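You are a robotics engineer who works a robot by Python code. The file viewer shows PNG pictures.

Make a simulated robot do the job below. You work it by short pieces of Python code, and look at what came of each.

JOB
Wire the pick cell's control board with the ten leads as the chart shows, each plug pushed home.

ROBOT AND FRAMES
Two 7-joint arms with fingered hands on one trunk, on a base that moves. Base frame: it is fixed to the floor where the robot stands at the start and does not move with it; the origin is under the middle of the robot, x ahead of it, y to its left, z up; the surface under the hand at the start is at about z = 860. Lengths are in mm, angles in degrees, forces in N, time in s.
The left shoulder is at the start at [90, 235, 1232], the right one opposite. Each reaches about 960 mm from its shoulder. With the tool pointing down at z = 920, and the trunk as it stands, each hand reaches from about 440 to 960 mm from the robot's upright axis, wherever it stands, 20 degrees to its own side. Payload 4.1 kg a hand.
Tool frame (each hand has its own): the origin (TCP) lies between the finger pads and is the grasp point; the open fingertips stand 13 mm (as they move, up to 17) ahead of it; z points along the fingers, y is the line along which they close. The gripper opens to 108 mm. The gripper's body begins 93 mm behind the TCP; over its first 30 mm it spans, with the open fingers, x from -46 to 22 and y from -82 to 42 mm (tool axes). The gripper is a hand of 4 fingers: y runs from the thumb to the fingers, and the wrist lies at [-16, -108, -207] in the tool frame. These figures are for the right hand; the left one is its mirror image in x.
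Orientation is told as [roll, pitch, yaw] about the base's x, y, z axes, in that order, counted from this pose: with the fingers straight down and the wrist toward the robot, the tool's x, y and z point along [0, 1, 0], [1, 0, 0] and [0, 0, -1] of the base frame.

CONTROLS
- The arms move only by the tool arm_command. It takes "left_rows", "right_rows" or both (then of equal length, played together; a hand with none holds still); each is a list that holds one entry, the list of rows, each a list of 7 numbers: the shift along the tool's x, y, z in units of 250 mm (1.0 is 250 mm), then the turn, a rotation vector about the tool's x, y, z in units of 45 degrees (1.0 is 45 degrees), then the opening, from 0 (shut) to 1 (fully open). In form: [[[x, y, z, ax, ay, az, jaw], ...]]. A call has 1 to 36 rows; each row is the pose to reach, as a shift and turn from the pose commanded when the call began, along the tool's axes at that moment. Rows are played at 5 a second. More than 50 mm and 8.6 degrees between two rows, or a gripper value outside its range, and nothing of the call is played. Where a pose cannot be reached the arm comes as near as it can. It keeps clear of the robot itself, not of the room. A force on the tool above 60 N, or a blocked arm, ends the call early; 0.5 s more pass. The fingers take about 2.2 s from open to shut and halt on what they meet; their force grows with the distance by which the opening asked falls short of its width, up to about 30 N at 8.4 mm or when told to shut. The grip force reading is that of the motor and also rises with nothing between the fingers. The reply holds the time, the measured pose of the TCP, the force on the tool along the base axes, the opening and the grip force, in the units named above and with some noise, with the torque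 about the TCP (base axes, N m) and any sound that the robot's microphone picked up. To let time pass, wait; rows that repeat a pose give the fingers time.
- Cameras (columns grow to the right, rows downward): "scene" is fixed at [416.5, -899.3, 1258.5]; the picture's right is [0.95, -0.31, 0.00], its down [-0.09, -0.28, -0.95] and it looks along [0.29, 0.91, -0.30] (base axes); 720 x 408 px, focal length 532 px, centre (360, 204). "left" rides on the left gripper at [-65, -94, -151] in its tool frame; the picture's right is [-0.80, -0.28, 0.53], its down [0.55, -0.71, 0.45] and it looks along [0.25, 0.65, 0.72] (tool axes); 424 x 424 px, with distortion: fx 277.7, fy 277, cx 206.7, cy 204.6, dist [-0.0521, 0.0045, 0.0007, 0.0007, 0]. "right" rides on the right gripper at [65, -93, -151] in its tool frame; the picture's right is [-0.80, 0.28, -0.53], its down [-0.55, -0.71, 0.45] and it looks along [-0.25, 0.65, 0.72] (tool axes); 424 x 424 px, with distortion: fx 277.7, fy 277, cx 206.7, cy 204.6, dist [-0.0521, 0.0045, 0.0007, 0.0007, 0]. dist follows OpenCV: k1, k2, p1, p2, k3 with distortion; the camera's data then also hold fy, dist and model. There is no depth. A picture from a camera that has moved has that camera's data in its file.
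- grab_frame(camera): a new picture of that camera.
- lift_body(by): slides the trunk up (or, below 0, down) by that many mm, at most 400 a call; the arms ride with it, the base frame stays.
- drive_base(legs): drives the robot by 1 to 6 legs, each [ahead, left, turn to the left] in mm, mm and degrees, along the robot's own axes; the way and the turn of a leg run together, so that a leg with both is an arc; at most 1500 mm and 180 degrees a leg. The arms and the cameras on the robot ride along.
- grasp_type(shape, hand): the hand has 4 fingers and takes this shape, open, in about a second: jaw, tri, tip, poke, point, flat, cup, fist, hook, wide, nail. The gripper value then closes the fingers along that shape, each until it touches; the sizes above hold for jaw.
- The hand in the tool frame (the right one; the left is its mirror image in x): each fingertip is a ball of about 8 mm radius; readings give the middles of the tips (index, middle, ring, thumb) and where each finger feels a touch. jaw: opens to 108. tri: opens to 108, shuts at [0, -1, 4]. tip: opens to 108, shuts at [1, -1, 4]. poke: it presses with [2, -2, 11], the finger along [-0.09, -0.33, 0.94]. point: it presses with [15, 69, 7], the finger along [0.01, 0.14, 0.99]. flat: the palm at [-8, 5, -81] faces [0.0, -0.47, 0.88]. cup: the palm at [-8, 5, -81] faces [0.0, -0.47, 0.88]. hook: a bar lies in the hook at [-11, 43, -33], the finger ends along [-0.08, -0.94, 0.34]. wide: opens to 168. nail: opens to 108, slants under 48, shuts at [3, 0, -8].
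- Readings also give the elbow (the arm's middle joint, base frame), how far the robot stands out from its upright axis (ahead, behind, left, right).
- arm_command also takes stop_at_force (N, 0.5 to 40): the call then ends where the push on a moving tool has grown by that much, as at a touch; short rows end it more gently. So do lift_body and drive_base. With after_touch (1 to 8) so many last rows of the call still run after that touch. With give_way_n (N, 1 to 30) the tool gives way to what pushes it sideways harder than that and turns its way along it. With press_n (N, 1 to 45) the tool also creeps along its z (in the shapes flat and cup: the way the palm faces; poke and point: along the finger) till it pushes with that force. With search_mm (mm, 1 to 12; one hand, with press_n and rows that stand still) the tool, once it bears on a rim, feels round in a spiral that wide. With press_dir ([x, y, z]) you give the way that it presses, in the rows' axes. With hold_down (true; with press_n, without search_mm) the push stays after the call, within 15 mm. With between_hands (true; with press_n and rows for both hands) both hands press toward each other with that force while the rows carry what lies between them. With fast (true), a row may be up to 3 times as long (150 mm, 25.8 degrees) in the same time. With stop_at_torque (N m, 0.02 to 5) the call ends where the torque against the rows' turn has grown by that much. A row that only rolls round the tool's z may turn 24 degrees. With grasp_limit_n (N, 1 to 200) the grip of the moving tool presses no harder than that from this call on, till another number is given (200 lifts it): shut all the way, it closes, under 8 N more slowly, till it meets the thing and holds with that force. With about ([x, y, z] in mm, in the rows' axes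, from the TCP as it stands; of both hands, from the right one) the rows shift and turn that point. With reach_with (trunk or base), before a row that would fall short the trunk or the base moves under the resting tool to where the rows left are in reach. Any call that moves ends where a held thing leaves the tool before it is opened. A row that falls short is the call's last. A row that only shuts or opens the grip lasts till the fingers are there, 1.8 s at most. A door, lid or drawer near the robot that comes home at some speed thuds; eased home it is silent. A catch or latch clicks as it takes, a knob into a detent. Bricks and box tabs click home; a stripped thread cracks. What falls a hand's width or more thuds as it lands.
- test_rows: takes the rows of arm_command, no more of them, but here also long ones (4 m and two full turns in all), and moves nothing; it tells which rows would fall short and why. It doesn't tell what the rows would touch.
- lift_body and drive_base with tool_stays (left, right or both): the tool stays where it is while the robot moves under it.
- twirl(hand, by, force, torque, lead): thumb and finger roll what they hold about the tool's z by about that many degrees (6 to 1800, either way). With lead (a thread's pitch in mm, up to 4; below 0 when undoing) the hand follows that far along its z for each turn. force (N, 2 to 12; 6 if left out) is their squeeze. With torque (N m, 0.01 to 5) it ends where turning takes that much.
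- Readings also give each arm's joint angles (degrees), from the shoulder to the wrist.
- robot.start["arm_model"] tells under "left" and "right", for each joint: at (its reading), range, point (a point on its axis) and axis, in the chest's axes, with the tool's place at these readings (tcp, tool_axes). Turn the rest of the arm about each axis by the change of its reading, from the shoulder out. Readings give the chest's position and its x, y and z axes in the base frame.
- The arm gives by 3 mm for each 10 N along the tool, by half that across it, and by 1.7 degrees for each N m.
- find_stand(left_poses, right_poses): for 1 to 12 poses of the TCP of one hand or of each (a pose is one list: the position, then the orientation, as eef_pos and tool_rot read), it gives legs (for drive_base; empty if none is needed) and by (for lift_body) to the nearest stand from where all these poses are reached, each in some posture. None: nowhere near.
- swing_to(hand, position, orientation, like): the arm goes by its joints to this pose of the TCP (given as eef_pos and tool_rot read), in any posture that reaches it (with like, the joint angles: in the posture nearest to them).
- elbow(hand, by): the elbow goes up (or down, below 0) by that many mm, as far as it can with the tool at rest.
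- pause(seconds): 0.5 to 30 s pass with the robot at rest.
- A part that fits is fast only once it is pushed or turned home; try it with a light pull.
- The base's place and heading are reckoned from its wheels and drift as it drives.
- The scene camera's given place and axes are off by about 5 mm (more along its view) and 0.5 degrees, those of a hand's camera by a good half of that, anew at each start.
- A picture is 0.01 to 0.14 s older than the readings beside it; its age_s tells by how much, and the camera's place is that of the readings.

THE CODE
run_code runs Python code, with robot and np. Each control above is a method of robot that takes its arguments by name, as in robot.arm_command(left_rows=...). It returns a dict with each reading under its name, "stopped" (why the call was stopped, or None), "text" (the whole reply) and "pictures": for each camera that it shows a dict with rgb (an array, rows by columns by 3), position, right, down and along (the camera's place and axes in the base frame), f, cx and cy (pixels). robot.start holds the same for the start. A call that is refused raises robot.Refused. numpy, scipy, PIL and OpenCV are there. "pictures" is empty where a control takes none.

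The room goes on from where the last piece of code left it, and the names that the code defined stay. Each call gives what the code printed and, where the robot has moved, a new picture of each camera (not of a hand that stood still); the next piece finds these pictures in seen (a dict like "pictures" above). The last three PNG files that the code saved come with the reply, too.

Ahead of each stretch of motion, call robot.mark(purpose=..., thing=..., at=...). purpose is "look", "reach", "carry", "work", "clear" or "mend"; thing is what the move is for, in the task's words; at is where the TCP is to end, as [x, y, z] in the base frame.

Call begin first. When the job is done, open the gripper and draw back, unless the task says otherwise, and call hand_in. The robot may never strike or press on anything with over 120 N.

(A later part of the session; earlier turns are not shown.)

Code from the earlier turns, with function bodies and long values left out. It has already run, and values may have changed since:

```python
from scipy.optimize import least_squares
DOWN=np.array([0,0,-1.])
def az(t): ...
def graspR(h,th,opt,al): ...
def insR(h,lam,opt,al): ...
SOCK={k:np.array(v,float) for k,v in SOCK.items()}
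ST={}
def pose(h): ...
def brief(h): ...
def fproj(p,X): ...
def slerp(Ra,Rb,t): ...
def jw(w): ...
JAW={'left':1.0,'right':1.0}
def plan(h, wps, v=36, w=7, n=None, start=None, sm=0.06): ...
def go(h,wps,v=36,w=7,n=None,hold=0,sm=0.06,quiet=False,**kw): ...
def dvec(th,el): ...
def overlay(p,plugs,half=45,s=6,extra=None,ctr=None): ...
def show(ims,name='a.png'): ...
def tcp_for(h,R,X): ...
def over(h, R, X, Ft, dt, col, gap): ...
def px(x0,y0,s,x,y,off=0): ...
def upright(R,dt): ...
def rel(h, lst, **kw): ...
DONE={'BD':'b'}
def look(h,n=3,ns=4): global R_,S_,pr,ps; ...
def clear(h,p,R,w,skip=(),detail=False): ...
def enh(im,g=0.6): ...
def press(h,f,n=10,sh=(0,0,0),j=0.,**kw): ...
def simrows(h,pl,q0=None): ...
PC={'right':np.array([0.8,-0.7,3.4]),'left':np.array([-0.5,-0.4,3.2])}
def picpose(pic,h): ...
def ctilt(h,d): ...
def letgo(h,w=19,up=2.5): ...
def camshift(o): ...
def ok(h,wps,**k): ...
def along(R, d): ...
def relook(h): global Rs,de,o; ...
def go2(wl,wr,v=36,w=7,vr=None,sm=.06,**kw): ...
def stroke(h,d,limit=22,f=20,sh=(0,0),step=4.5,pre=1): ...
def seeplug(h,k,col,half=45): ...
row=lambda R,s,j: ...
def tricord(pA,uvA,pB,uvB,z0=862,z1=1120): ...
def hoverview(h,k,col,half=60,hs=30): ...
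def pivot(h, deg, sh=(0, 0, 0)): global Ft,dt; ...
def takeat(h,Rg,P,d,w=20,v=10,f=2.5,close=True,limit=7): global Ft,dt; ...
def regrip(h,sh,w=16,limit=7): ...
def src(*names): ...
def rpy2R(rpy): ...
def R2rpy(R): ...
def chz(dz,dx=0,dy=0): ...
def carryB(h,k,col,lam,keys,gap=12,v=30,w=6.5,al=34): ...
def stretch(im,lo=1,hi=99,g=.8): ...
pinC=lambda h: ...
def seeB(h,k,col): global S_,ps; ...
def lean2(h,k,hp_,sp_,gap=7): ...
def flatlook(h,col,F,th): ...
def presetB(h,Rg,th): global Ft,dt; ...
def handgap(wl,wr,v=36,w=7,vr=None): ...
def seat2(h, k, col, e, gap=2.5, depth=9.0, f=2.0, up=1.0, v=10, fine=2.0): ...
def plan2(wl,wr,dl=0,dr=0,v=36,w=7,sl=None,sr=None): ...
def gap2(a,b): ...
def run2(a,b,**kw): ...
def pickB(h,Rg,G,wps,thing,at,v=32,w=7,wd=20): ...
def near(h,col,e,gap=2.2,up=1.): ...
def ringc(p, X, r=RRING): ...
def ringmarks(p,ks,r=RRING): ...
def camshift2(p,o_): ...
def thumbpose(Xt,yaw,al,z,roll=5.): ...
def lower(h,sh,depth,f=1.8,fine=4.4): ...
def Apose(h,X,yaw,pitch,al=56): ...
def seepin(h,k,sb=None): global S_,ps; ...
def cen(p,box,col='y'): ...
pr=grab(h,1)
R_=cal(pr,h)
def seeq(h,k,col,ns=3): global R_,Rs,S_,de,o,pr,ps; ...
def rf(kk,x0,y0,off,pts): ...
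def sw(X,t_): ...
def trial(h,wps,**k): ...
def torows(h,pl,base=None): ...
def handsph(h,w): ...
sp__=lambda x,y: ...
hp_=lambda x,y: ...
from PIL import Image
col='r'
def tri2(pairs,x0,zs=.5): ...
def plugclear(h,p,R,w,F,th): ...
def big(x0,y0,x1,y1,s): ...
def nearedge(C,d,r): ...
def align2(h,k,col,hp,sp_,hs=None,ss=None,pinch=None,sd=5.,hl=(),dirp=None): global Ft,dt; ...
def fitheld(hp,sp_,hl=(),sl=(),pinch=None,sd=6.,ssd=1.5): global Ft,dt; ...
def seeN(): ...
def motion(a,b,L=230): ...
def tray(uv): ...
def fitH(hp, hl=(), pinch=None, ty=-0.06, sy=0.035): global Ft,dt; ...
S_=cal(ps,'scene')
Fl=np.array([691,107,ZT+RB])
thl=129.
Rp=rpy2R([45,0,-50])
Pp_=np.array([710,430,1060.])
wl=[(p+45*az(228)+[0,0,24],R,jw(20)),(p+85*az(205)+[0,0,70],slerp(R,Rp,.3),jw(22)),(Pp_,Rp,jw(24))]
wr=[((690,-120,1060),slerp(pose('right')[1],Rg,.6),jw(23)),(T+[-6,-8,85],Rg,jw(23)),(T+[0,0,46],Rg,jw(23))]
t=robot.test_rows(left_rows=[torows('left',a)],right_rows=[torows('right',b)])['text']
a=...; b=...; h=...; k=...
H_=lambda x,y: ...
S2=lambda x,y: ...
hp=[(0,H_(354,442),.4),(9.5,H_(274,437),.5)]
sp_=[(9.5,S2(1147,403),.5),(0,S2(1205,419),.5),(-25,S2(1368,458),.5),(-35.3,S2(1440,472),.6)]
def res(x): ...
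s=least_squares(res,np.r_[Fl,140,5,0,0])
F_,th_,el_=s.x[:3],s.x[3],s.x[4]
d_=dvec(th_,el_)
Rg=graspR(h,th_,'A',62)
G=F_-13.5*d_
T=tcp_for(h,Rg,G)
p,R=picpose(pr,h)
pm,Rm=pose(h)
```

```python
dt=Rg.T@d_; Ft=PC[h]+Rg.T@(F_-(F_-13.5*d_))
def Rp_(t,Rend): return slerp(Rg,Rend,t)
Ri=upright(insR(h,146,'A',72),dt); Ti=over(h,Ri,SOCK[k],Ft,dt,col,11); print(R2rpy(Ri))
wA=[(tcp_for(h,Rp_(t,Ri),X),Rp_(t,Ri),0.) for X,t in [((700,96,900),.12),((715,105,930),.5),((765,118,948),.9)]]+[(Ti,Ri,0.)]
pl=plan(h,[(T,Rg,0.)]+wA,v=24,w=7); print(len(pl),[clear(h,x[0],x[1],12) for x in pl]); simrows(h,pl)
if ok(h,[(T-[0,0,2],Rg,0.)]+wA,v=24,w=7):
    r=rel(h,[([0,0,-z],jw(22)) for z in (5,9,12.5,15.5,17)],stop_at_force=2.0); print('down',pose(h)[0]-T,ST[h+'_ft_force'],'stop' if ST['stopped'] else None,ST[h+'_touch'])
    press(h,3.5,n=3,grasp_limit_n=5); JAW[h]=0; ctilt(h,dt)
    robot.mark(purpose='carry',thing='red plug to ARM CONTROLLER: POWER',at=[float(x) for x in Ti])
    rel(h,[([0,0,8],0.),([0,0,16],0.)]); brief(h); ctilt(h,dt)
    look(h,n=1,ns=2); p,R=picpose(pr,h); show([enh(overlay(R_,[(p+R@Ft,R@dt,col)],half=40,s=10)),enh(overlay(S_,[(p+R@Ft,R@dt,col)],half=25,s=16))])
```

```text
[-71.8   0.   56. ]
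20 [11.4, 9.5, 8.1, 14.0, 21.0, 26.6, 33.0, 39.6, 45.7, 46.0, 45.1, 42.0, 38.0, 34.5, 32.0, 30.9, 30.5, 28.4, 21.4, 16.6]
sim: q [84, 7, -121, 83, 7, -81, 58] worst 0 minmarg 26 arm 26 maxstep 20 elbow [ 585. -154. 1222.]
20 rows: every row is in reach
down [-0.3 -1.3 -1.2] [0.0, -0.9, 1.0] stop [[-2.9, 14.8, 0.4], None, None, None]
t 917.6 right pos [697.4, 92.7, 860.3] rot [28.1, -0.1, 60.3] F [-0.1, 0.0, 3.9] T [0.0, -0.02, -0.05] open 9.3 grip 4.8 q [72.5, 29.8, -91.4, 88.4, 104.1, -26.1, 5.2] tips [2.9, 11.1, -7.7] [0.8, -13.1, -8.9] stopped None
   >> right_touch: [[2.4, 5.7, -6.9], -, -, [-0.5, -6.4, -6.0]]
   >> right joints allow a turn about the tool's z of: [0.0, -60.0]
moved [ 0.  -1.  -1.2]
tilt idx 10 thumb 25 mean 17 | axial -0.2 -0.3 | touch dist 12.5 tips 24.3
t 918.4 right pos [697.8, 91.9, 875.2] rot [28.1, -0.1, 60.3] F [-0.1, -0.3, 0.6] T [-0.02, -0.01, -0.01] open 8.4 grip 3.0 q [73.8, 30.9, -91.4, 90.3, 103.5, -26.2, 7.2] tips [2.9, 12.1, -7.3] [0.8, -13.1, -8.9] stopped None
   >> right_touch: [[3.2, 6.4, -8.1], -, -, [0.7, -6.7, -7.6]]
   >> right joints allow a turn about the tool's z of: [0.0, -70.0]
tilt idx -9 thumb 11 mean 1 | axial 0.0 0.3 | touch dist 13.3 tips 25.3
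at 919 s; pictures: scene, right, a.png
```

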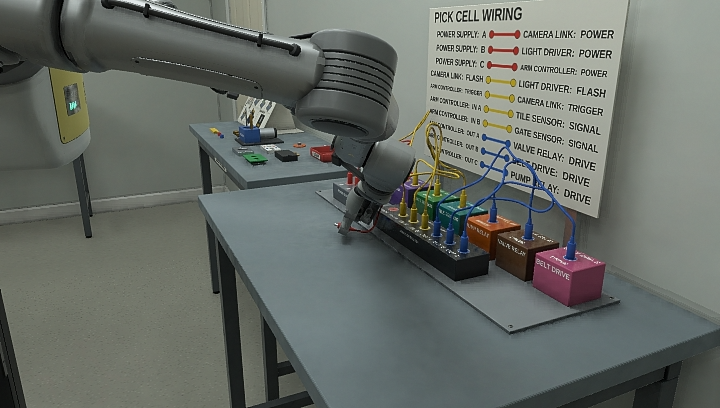

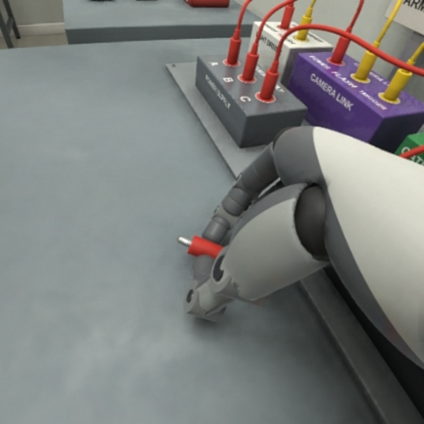

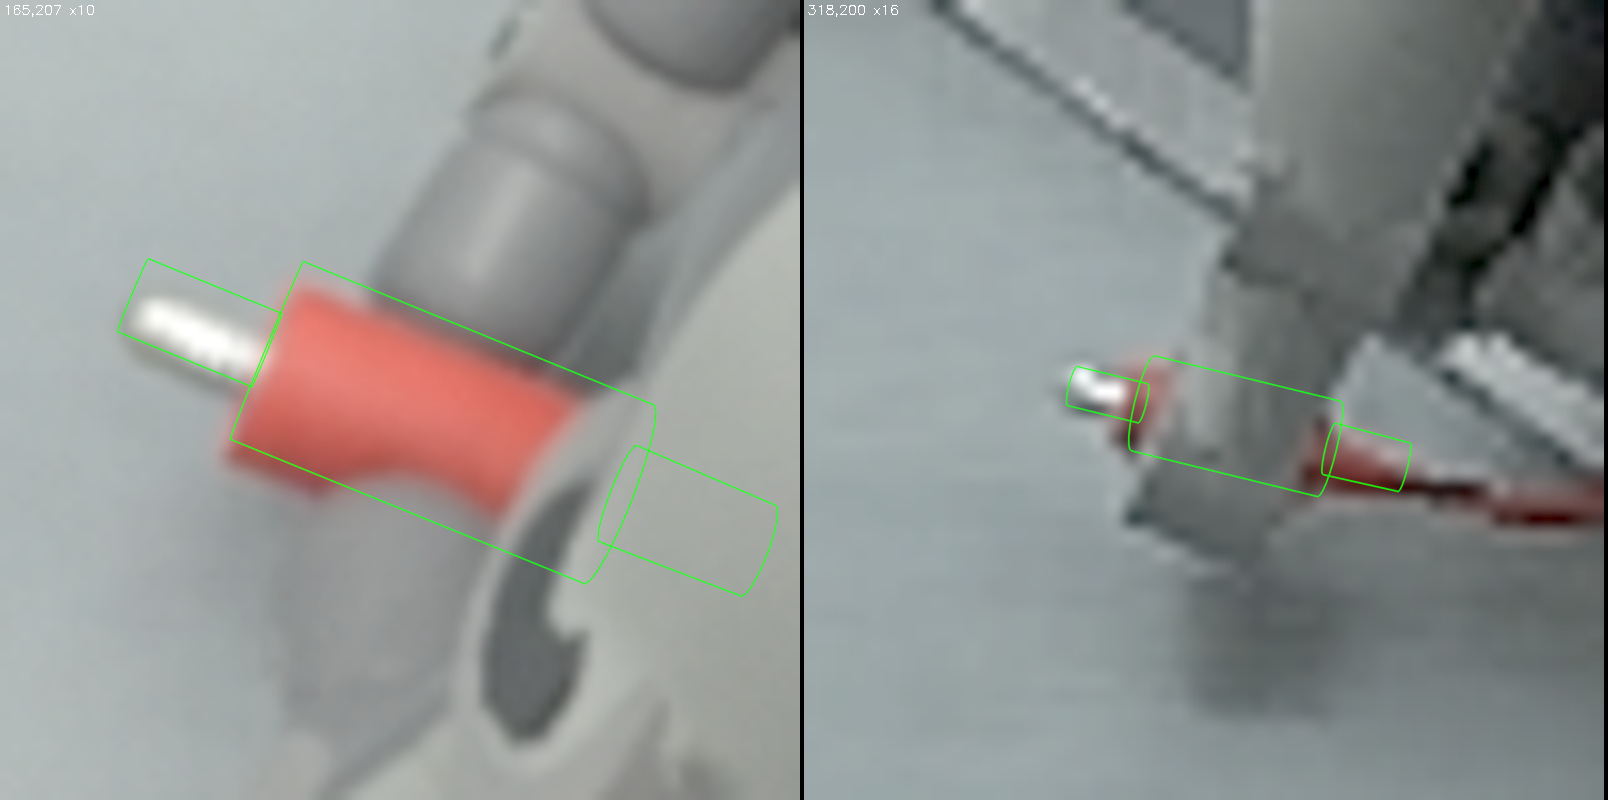

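```python
H_=lambda x,y:px(165,207,10,x,y,0); S2=lambda x,y:px(318,200,16,x,y,804)
fitheld([(0,H_(262,372),.4),(9.5,H_(124,315),.5)],[(9.5,S2(1062,378),.5),(0,S2(1128,402),.6),(-35.3,S2(1398,479),.6)],hl=[(H_(520,482),.5)],pinch=np.array([1.7,-.6,-7.2]))
Ri=upright(insR(h,146,'A',72),dt); Ti=over(h,Ri,SOCK[k],Ft,dt,col,11); print(R2rpy(Ri),clear(h,Ti-[0,0,21],Ri,12,skip=('ctrl',),detail=True),clear(h,Ti-[0,0,21],Ri,12,detail=True))
wA=[(tcp_for(h,Rp_(t,Ri),X),Rp_(t,Ri),0.) for X,t in [((702,96,905),.14),((718,105,930),.5),((765,118,948),.9)]]+[(Ti,Ri,0.)]
if ok(h,wA,v=24,w=7):
    go(h,wA,v=24,w=7); ctilt(h,dt); seeq(h,k,col)
```

```text
Ft [14.1 -1.5 -3.6] dt [96.5 -2.3 26. ] scene off [-0.5 -0.5] turn [-3.1  1.3] sd [0.3 0.6 0.8 2.5 2.  0.3 0.4] maxres 0.8
[-75.   -1.3  56. ] (11.1, 'table', [65.0, -93.0, -151.0]) (3.6, 'ctrl', [2.0, -13.0, -9.0])
18 rows: every row is in reach
t 922.8 right pos [816.7, 105.3, 940.4] rot [-75.2, -1.2, 56.1] F [0.3, -0.1, 0.8] T [0.0, 0.0, -0.05] open 8.2 grip 2.7 q [81.8, 6.2, -119.4, 81.6, 2.8, -84.6, 55.6] tips [3.5, 11.8, -6.9] [0.8, -14.0, -9.3] stopped None
   >> right_touch: [[2.9, 6.0, -8.0], -, -, [0.7, -7.2, -7.6]]
   >> right joints allow a turn about the tool's z of: [70.0, -110.0]
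   err [-0.7  3.8  0.6] ang 0.3
tilt idx -9 thumb 14 mean 2 | axial -0.7 0.2 | touch dist 13.4 tips 26.1
right 
de [0. 0. 0.] tip-sock [-0.9  5.8 12.5]
scene crop [378 180] x20 off 804
at 924 s; pictures: scene, right, c.png, a.png
```

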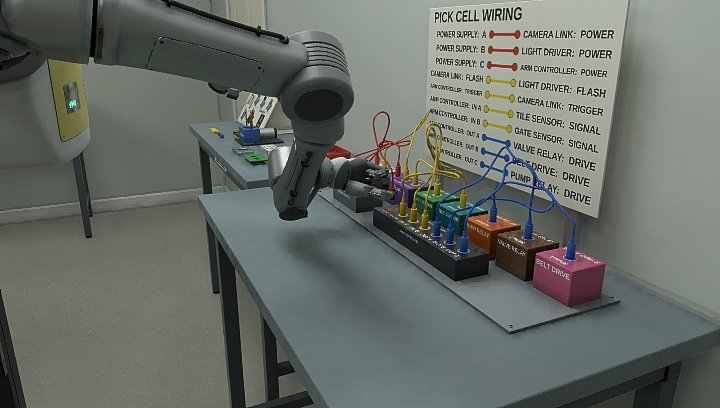

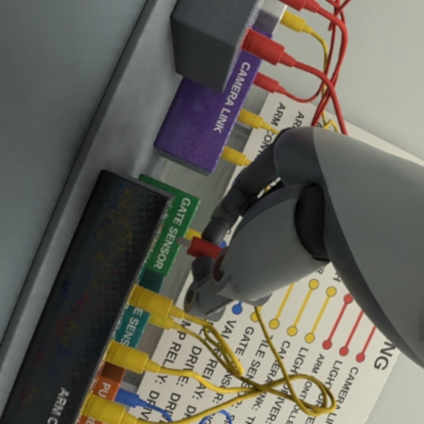

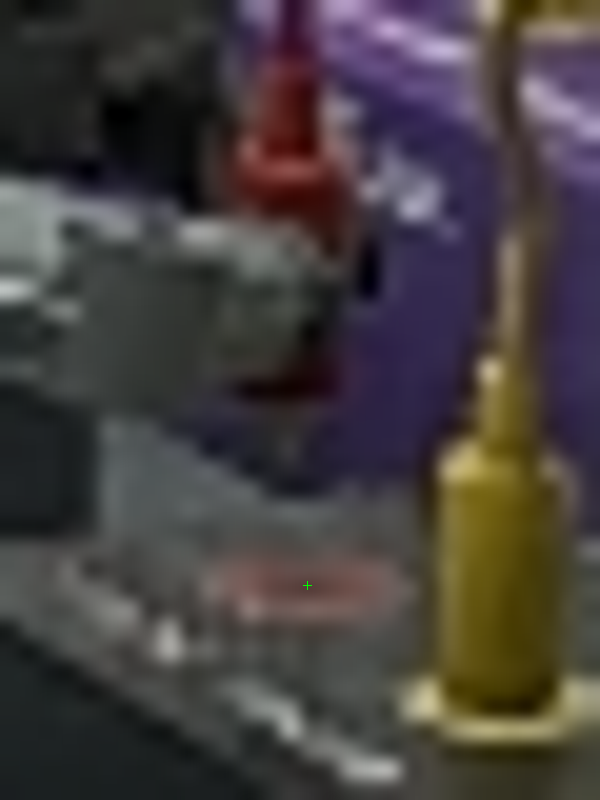

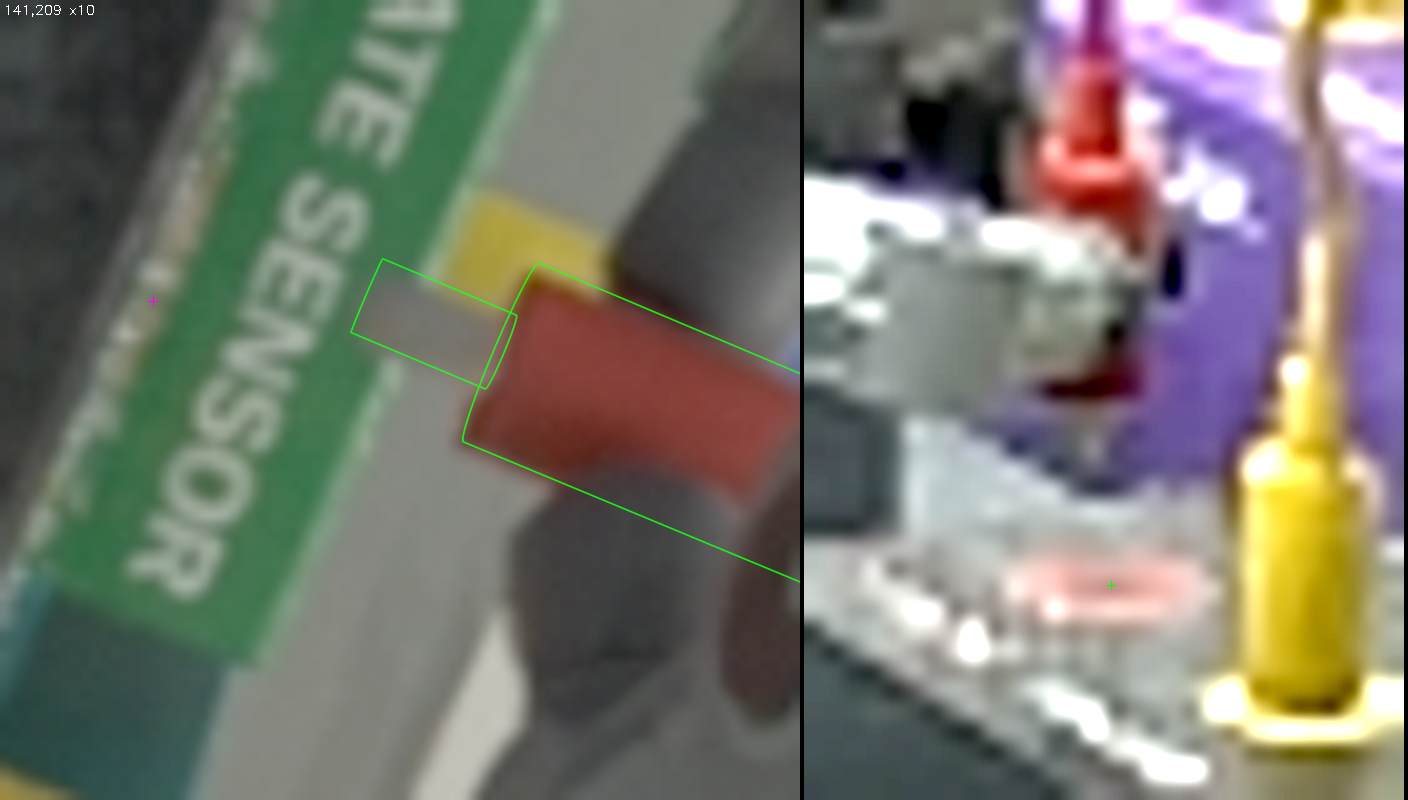

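```python
def refview(NB):
    p,R=picpose(pr,h); P=[(SOCK[a]+[0,0,.6],DOWN,DONE[a]) for a in NB]+[(p+R@Ft,R@dt,col)]
    show([enh(overlay(R_,P,half=60,s=8,ctr=SOCK[k]*.5+SOCK[NB[0]]*.5+[0,0,15],extra=[SOCK[k]]))],'b.png'); print(R_['position'])
refview(('AT','AIA'))
```

```text
[627.2 116.9 914.1]
at 924 s; pictures: b.png
```

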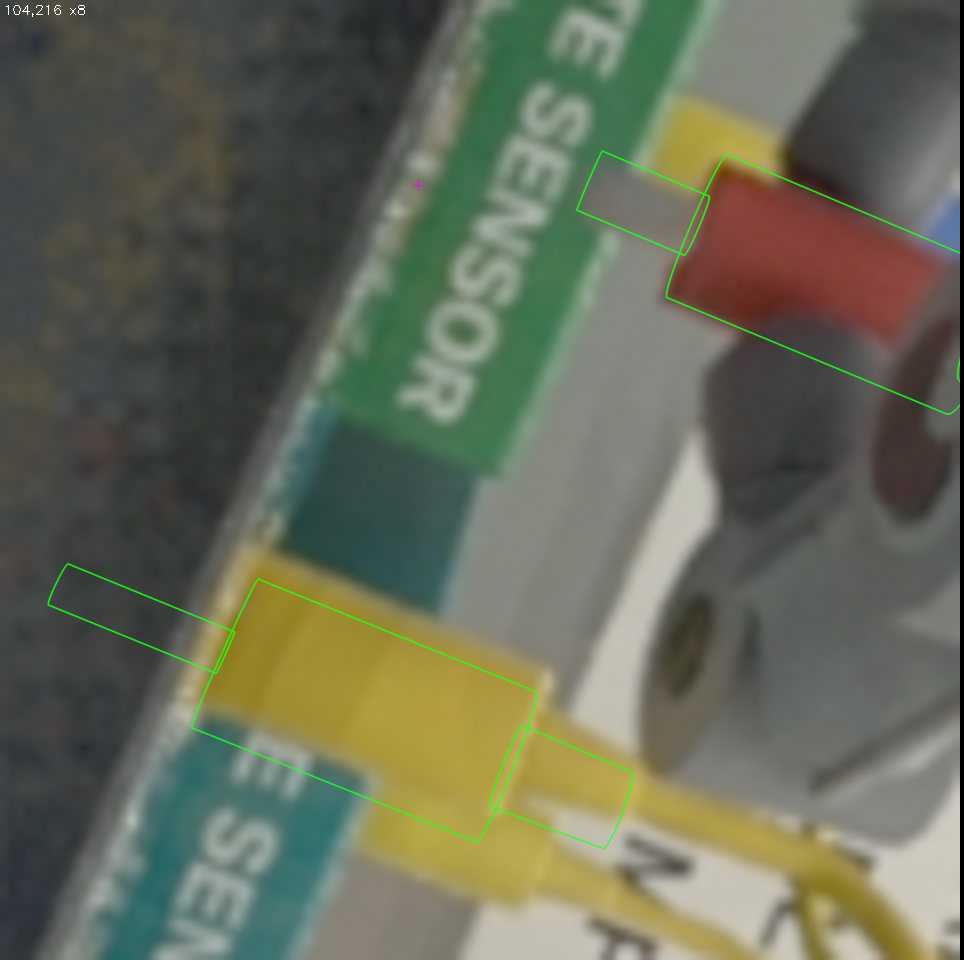

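```python
H_=lambda x,y:px(141,209,10,x,y,0); S2=lambda x,y:px(378,180,20,x,y,804); B_=lambda x,y:px(104,216,8,x,y,0)
hs=[(SOCK['AT']+[0,0,.6],B_(232,631)),(SOCK['AT']+[0,0,25.6],B_(522,745))]
e=align2(h,k,col,[(0,H_(494,364),.4),(9.5,H_(361,308),.5)],[(9.5,S2(1092,468),np.array([.35,.8])),(0,S2(1092,390),np.array([.3,.5])),(-25,S2(1093,165),np.array([.3,.6]))],hs=hs,ss=S2(1110,588),hl=[(H_(760,478),.6)],sd=4,pinch=np.array([1.9,-.9,-7.6]))
print(Ft,100*dt)
if np.linalg.norm(e[:2])<8:
    robot.mark(purpose='work',thing='red plug into ARM CONTROLLER: POWER',at=[float(x) for x in pose(h)[0]+e-[0,0,9]])
    near(h,col,e,gap=2.6,up=.7); seeq(h,k,col); brief(h); refview(('AT','AIA'))
```

```text
e [  1.1  -3.  -12.2] sd [0.6 0.3 0.3] dir [   1.2   -0.3 -100. ] delta [ 0.2 -1.9 -0.2] maxres 1.6
[ 0.1 -0.1 -0.2 -0.2 -0.   0.2  0.1 -0.4  0.1 -0.5 -0.5  1.4  0.2 -1.4  0.   0.2 -0.1  0.  -0.2  0.   0.1 -1.3 -0.1  0.4 -0.7 -1.6]
[14.1 -2.6 -3.5] [96.3 -1.7 27. ]
tilt idx 2 thumb 3 mean 2 | axial -0.8 0.7 | touch dist 14.1 tips 26.1
right 
de [0. 0. 0.] tip-sock [ 0.1 -1.7  4.2]
scene crop [378 180] x20 off 804
t 925.3 right pos [816.7, 100.9, 930.9] rot [-74.7, -1.2, 56.0] F [0.5, -0.9, 0.4] T [0.0, 0.0, 0.03] open 8.2 grip 3.3 q [80.9, 6.2, -119.8, 80.8, 2.3, -83.8, 56.0] tips [3.5, 11.8, -6.9] [0.8, -14.0, -9.3] stopped None
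   >> right_touch: [[2.6, 6.6, -7.0], -, -, [1.5, -7.4, -8.7]]
   >> right joints allow a turn about the tool's z of: [70.0, -110.0]
[628.6 110.3 907.7]
at 926 s; pictures: scene, right, c.png, a.png, b.png
```

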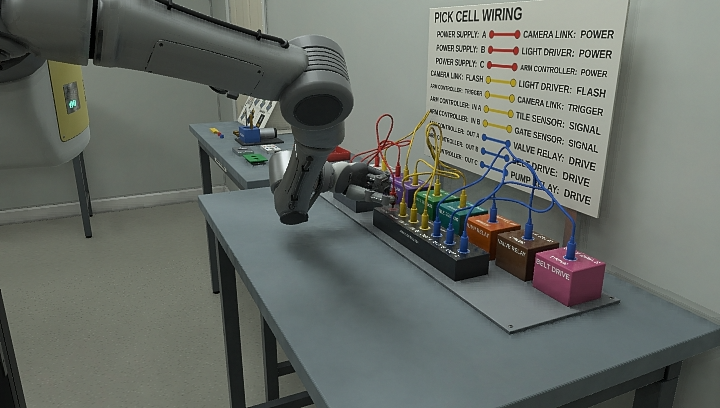

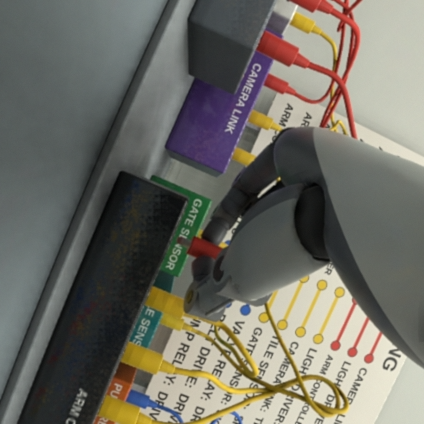

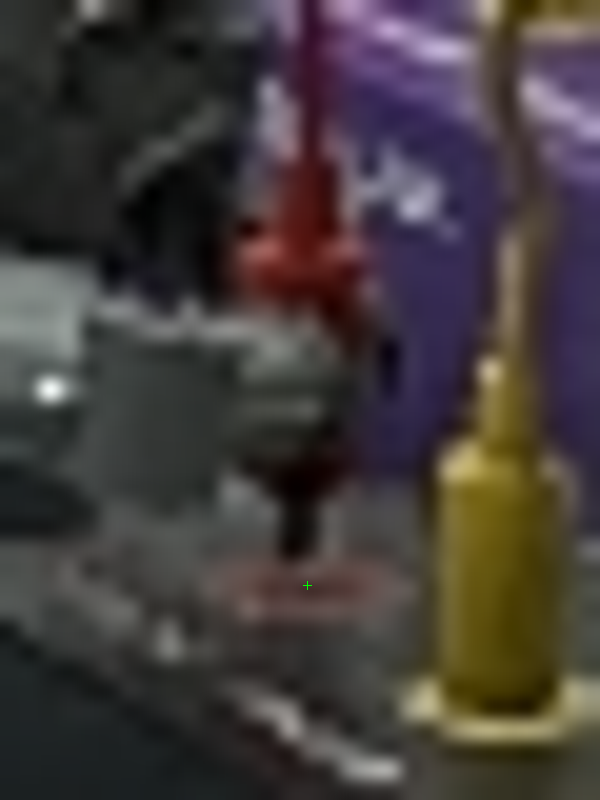

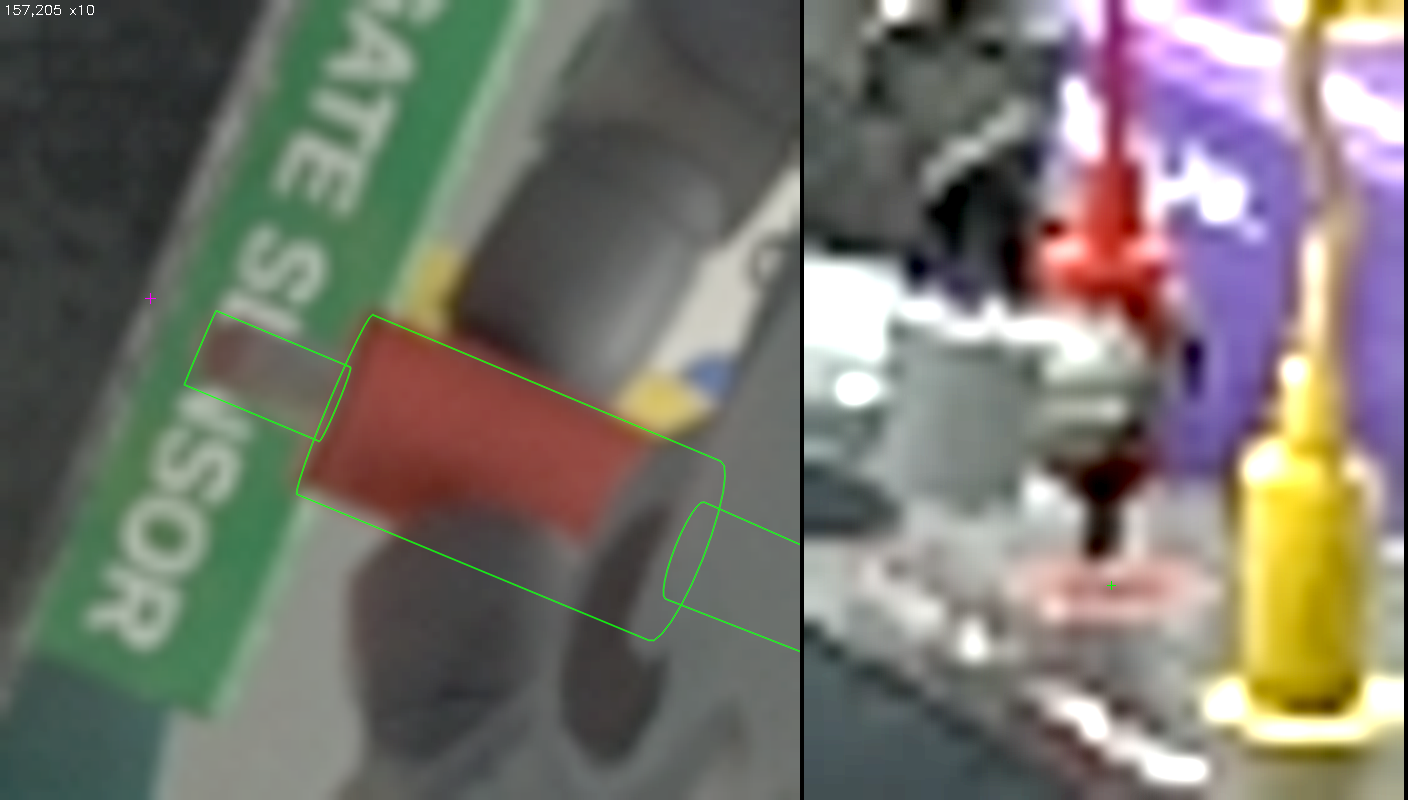

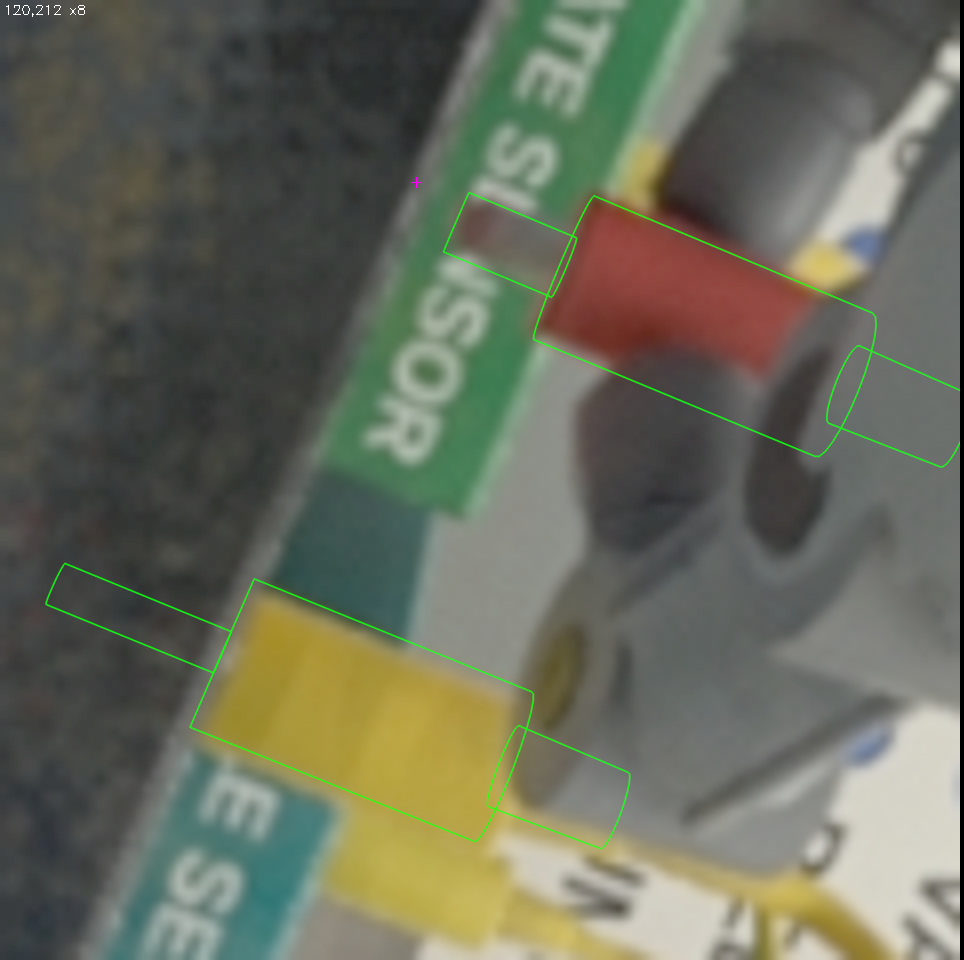

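```python
lower(h,(1.2,.8),4.4,f=2.2,fine=4.4); seeq(h,k,col); refview(('AT','AIA'))
```

```text
t 926.7 right pos [818.2, 101.3, 927.3] rot [-74.8, -1.2, 56.0] F [-0.6, -0.2, 2.2] T [-0.02, 0.02, -0.01] open 8.2 grip 3.1 q [80.5, 5.9, -119.9, 79.9, 2.1, -83.4, 56.1] tips [3.5, 11.8, -6.9] [0.8, -14.0, -9.3] stopped None
   >> right_touch: [[3.3, 6.4, -6.3], -, -, [0.8, -7.6, -8.1]]
   >> right joints allow a turn about the tool's z of: [70.0, -110.0]
moved [ 1.5  0.4 -3.6]
tilt idx 7 thumb 10 mean 8 | axial 0.1 0.2 | touch dist 14.3 tips 26.1
right 
de [0. 0. 0.] tip-sock [1.3 0.7 0. ]
scene crop [378 180] x20 off 804
[629.8 112.9 903.2]
at 927 s; pictures: scene, right, c.png, a.png, b.png
```

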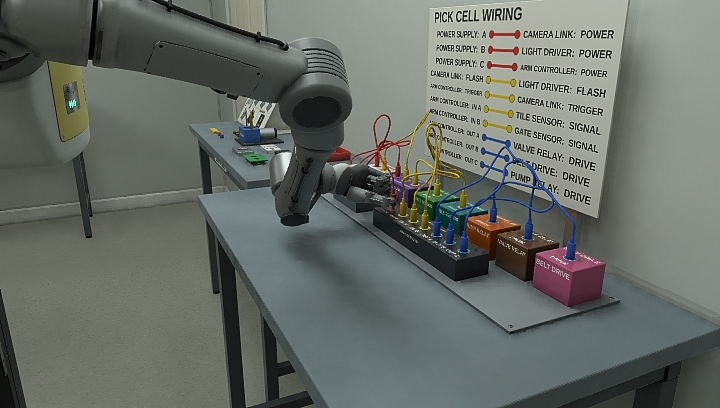

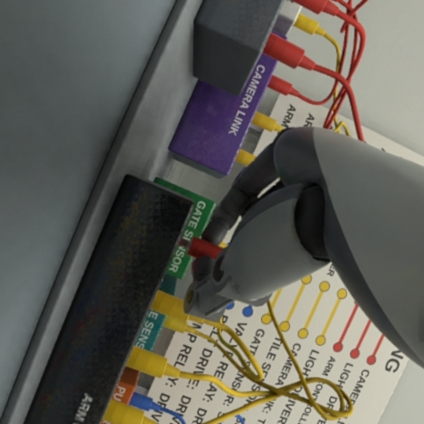

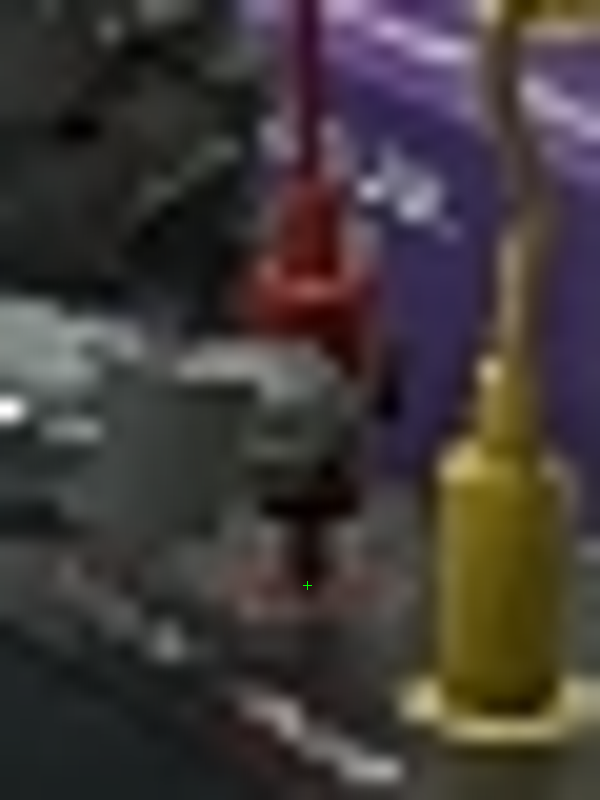

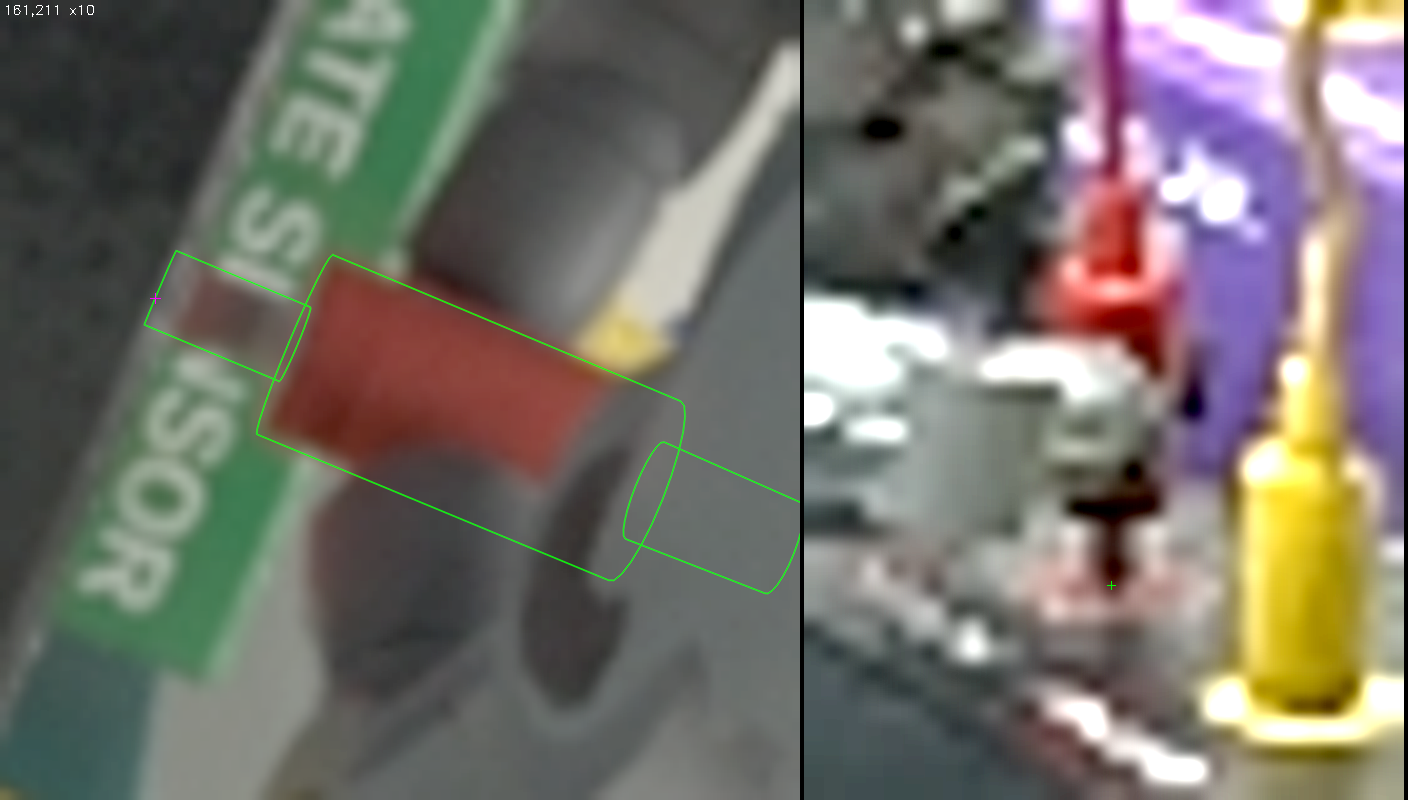

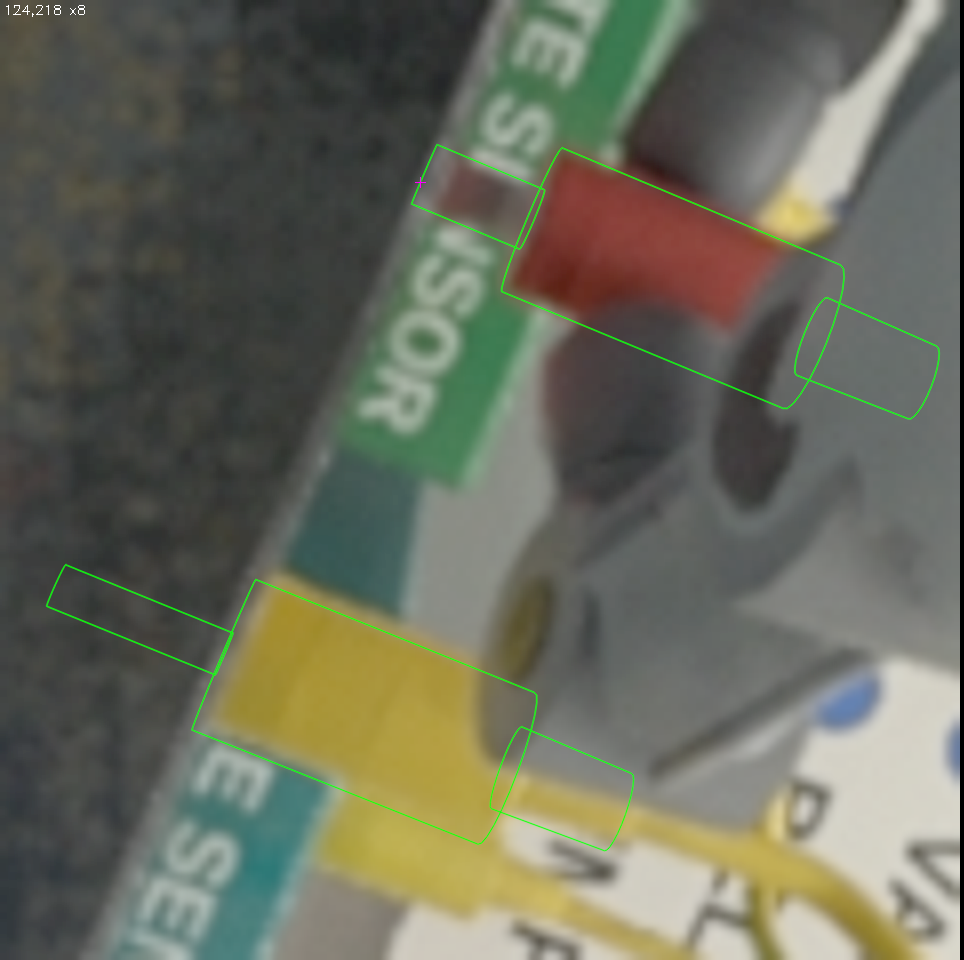

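```python
stroke(h,13.5,limit=20,f=17,sh=(0,.2),step=3.4); seeq(h,k,col); refview(('AT','AIA'))
```

```text
!! heard: snap
t 928.7 right pos [818.6, 101.6, 916.3] rot [-74.8, -1.3, 56.0] F [-3.0, -0.4, 8.1] T [0.01, 0.06, 0.02] open 8.2 grip 19.5 q [79.2, 5.0, -120.4, 77.7, 1.4, -82.6, 56.5] tips [3.6, 9.7, -7.9] [2.0, -11.9, -8.9] stopped None
   >> right_touch: [[1.3, 4.2, -7.5], -, -, [2.1, -7.6, -8.9]]
   >> right joints allow a turn about the tool's z of: [70.0, -110.0]
   >> heard: snap
moved [  0.4   0.3 -11. ]
tilt idx 10 thumb -0 mean 5 | axial -2.0 0.0 | touch dist 11.9 tips 21.7
right 
de [0. 0. 0.] tip-sock [  0.7   1.3 -12.6]
scene crop [378 180] x20 off 804
[629.2 113.5 890.5]
at 929 s; pictures: scene, right, c.png, a.png, b.png
```

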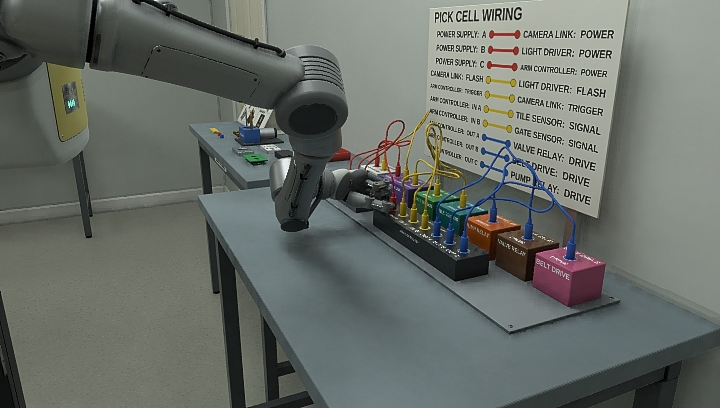

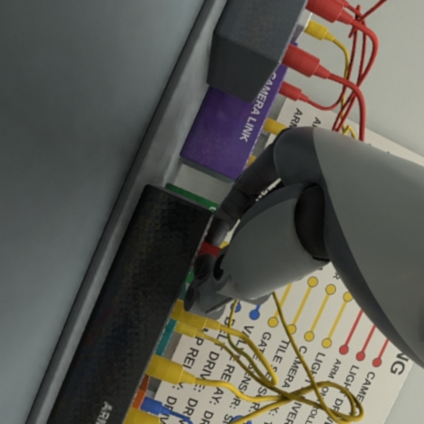

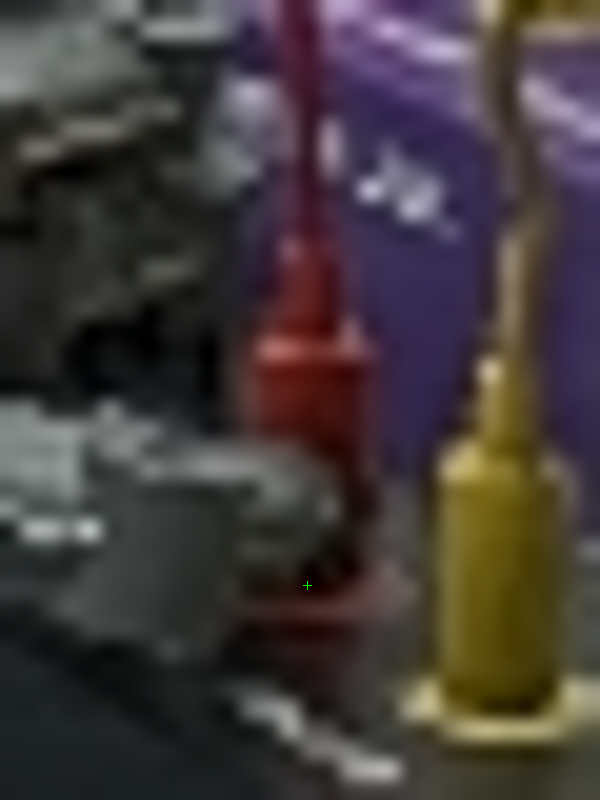

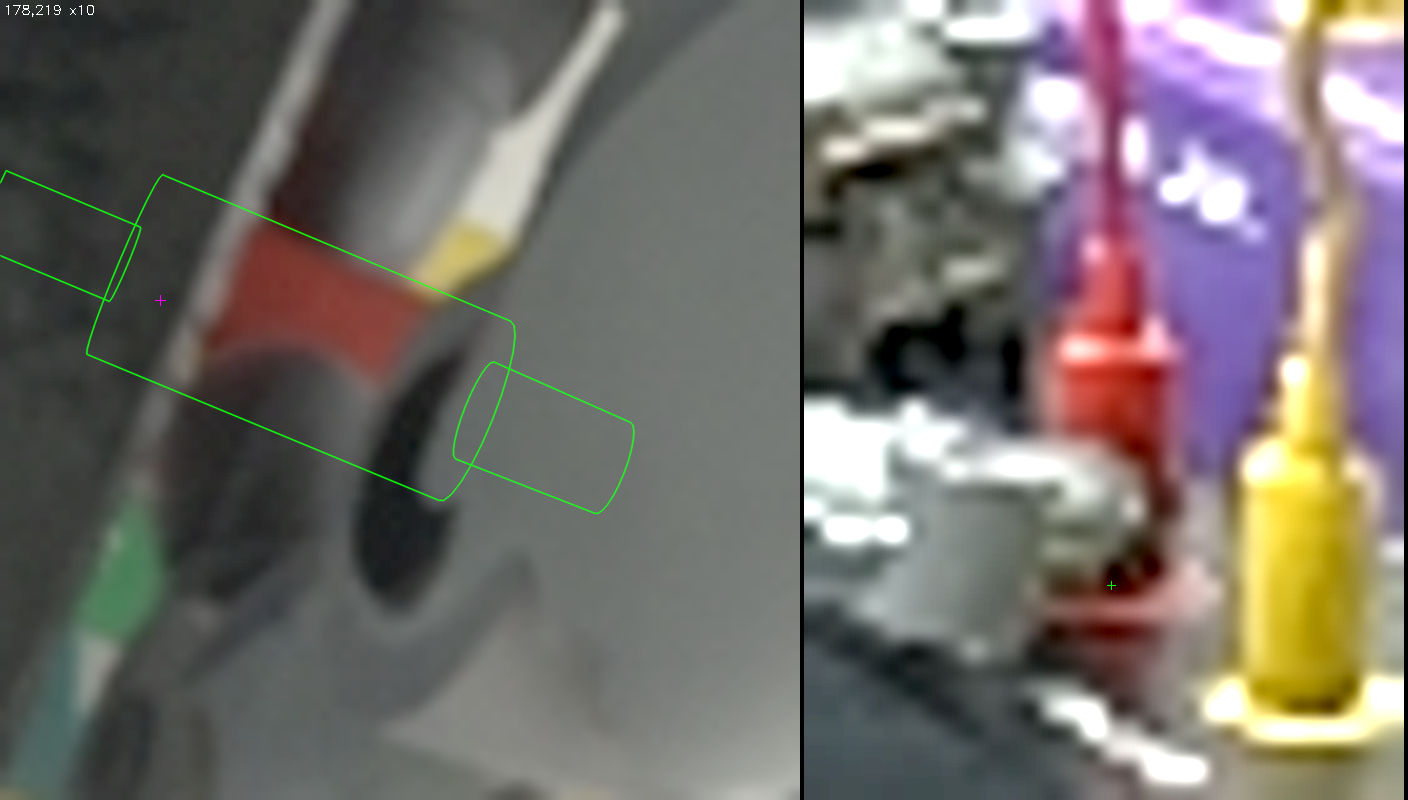

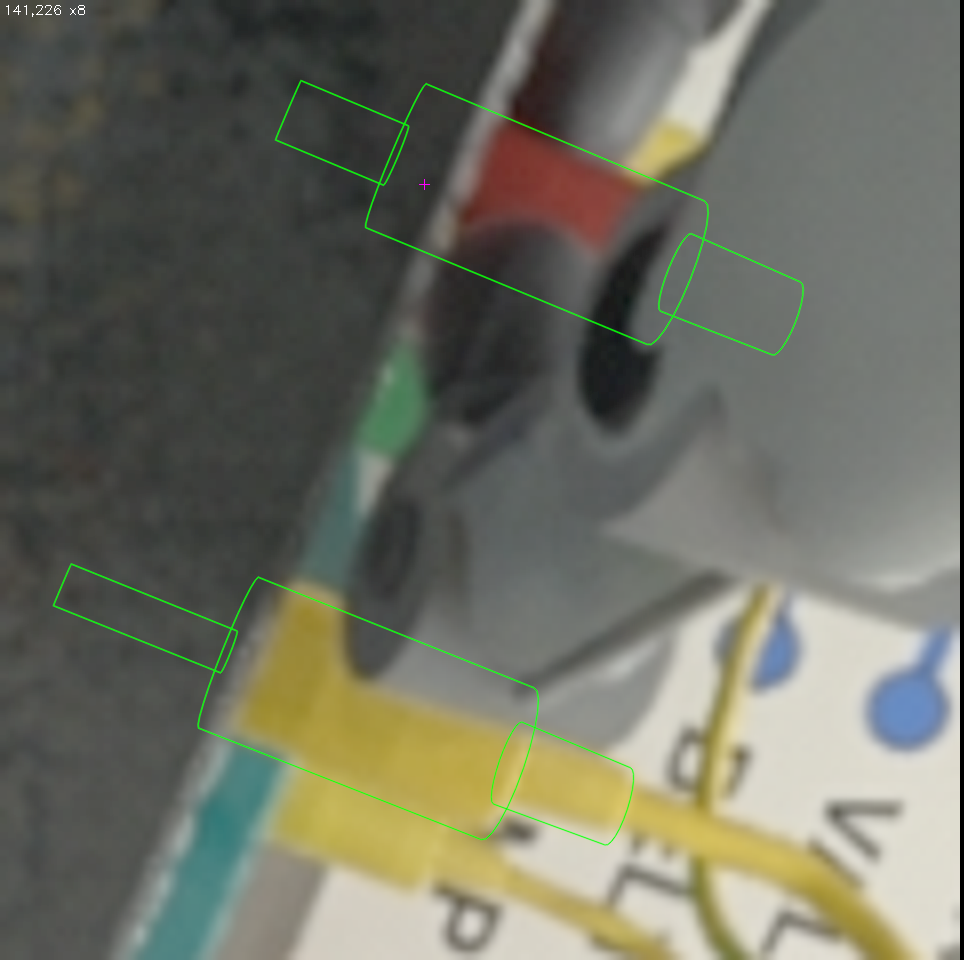

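```python
DONE['AP']='r'
robot.mark(purpose='clear',thing='red plug in ARM CONTROLLER: POWER',at=[680.,-400.,1150.])
letgo(h,18,up=3.5)
p,R=pose(h)
wp=[(p+45*az(146)+[0,0,18],R,jw(20)),(p+80*az(155)+[0,0,62],R,jw(22))]
if ok(h,wp,v=24): go(h,wp,v=24)
look(h,n=4,ns=6); Image.fromarray(np.clip(R_['rgb'],0,255).astype(np.uint8)).resize((1272,1272),Image.LANCZOS).save('b.png'); print(R_['position'])
```

```text
released [-0.1, 0.1, -0.5] None
7 rows: every row is in reach
t 932.5 right pos [746.9, 136.4, 978.7] rot [-74.7, -1.1, 56.1] F [-0.6, -0.7, 0.5] T [0.01, 0.04, -0.02] open 22.2 grip 0.1 q [84.4, 4.2, -114.3, 93.2, 6.0, -96.7, 52.0] tips [2.2, 19.1, -5.9] [-0.2, -19.4, -9.2] stopped None
   >> right joints allow a turn about the tool's z of: [80.0, -120.0]
   err [0.8 1.3 0.2] ang 0.1
[557.2 147.  954.6]
at 932 s; pictures: scene, right, b.png
```

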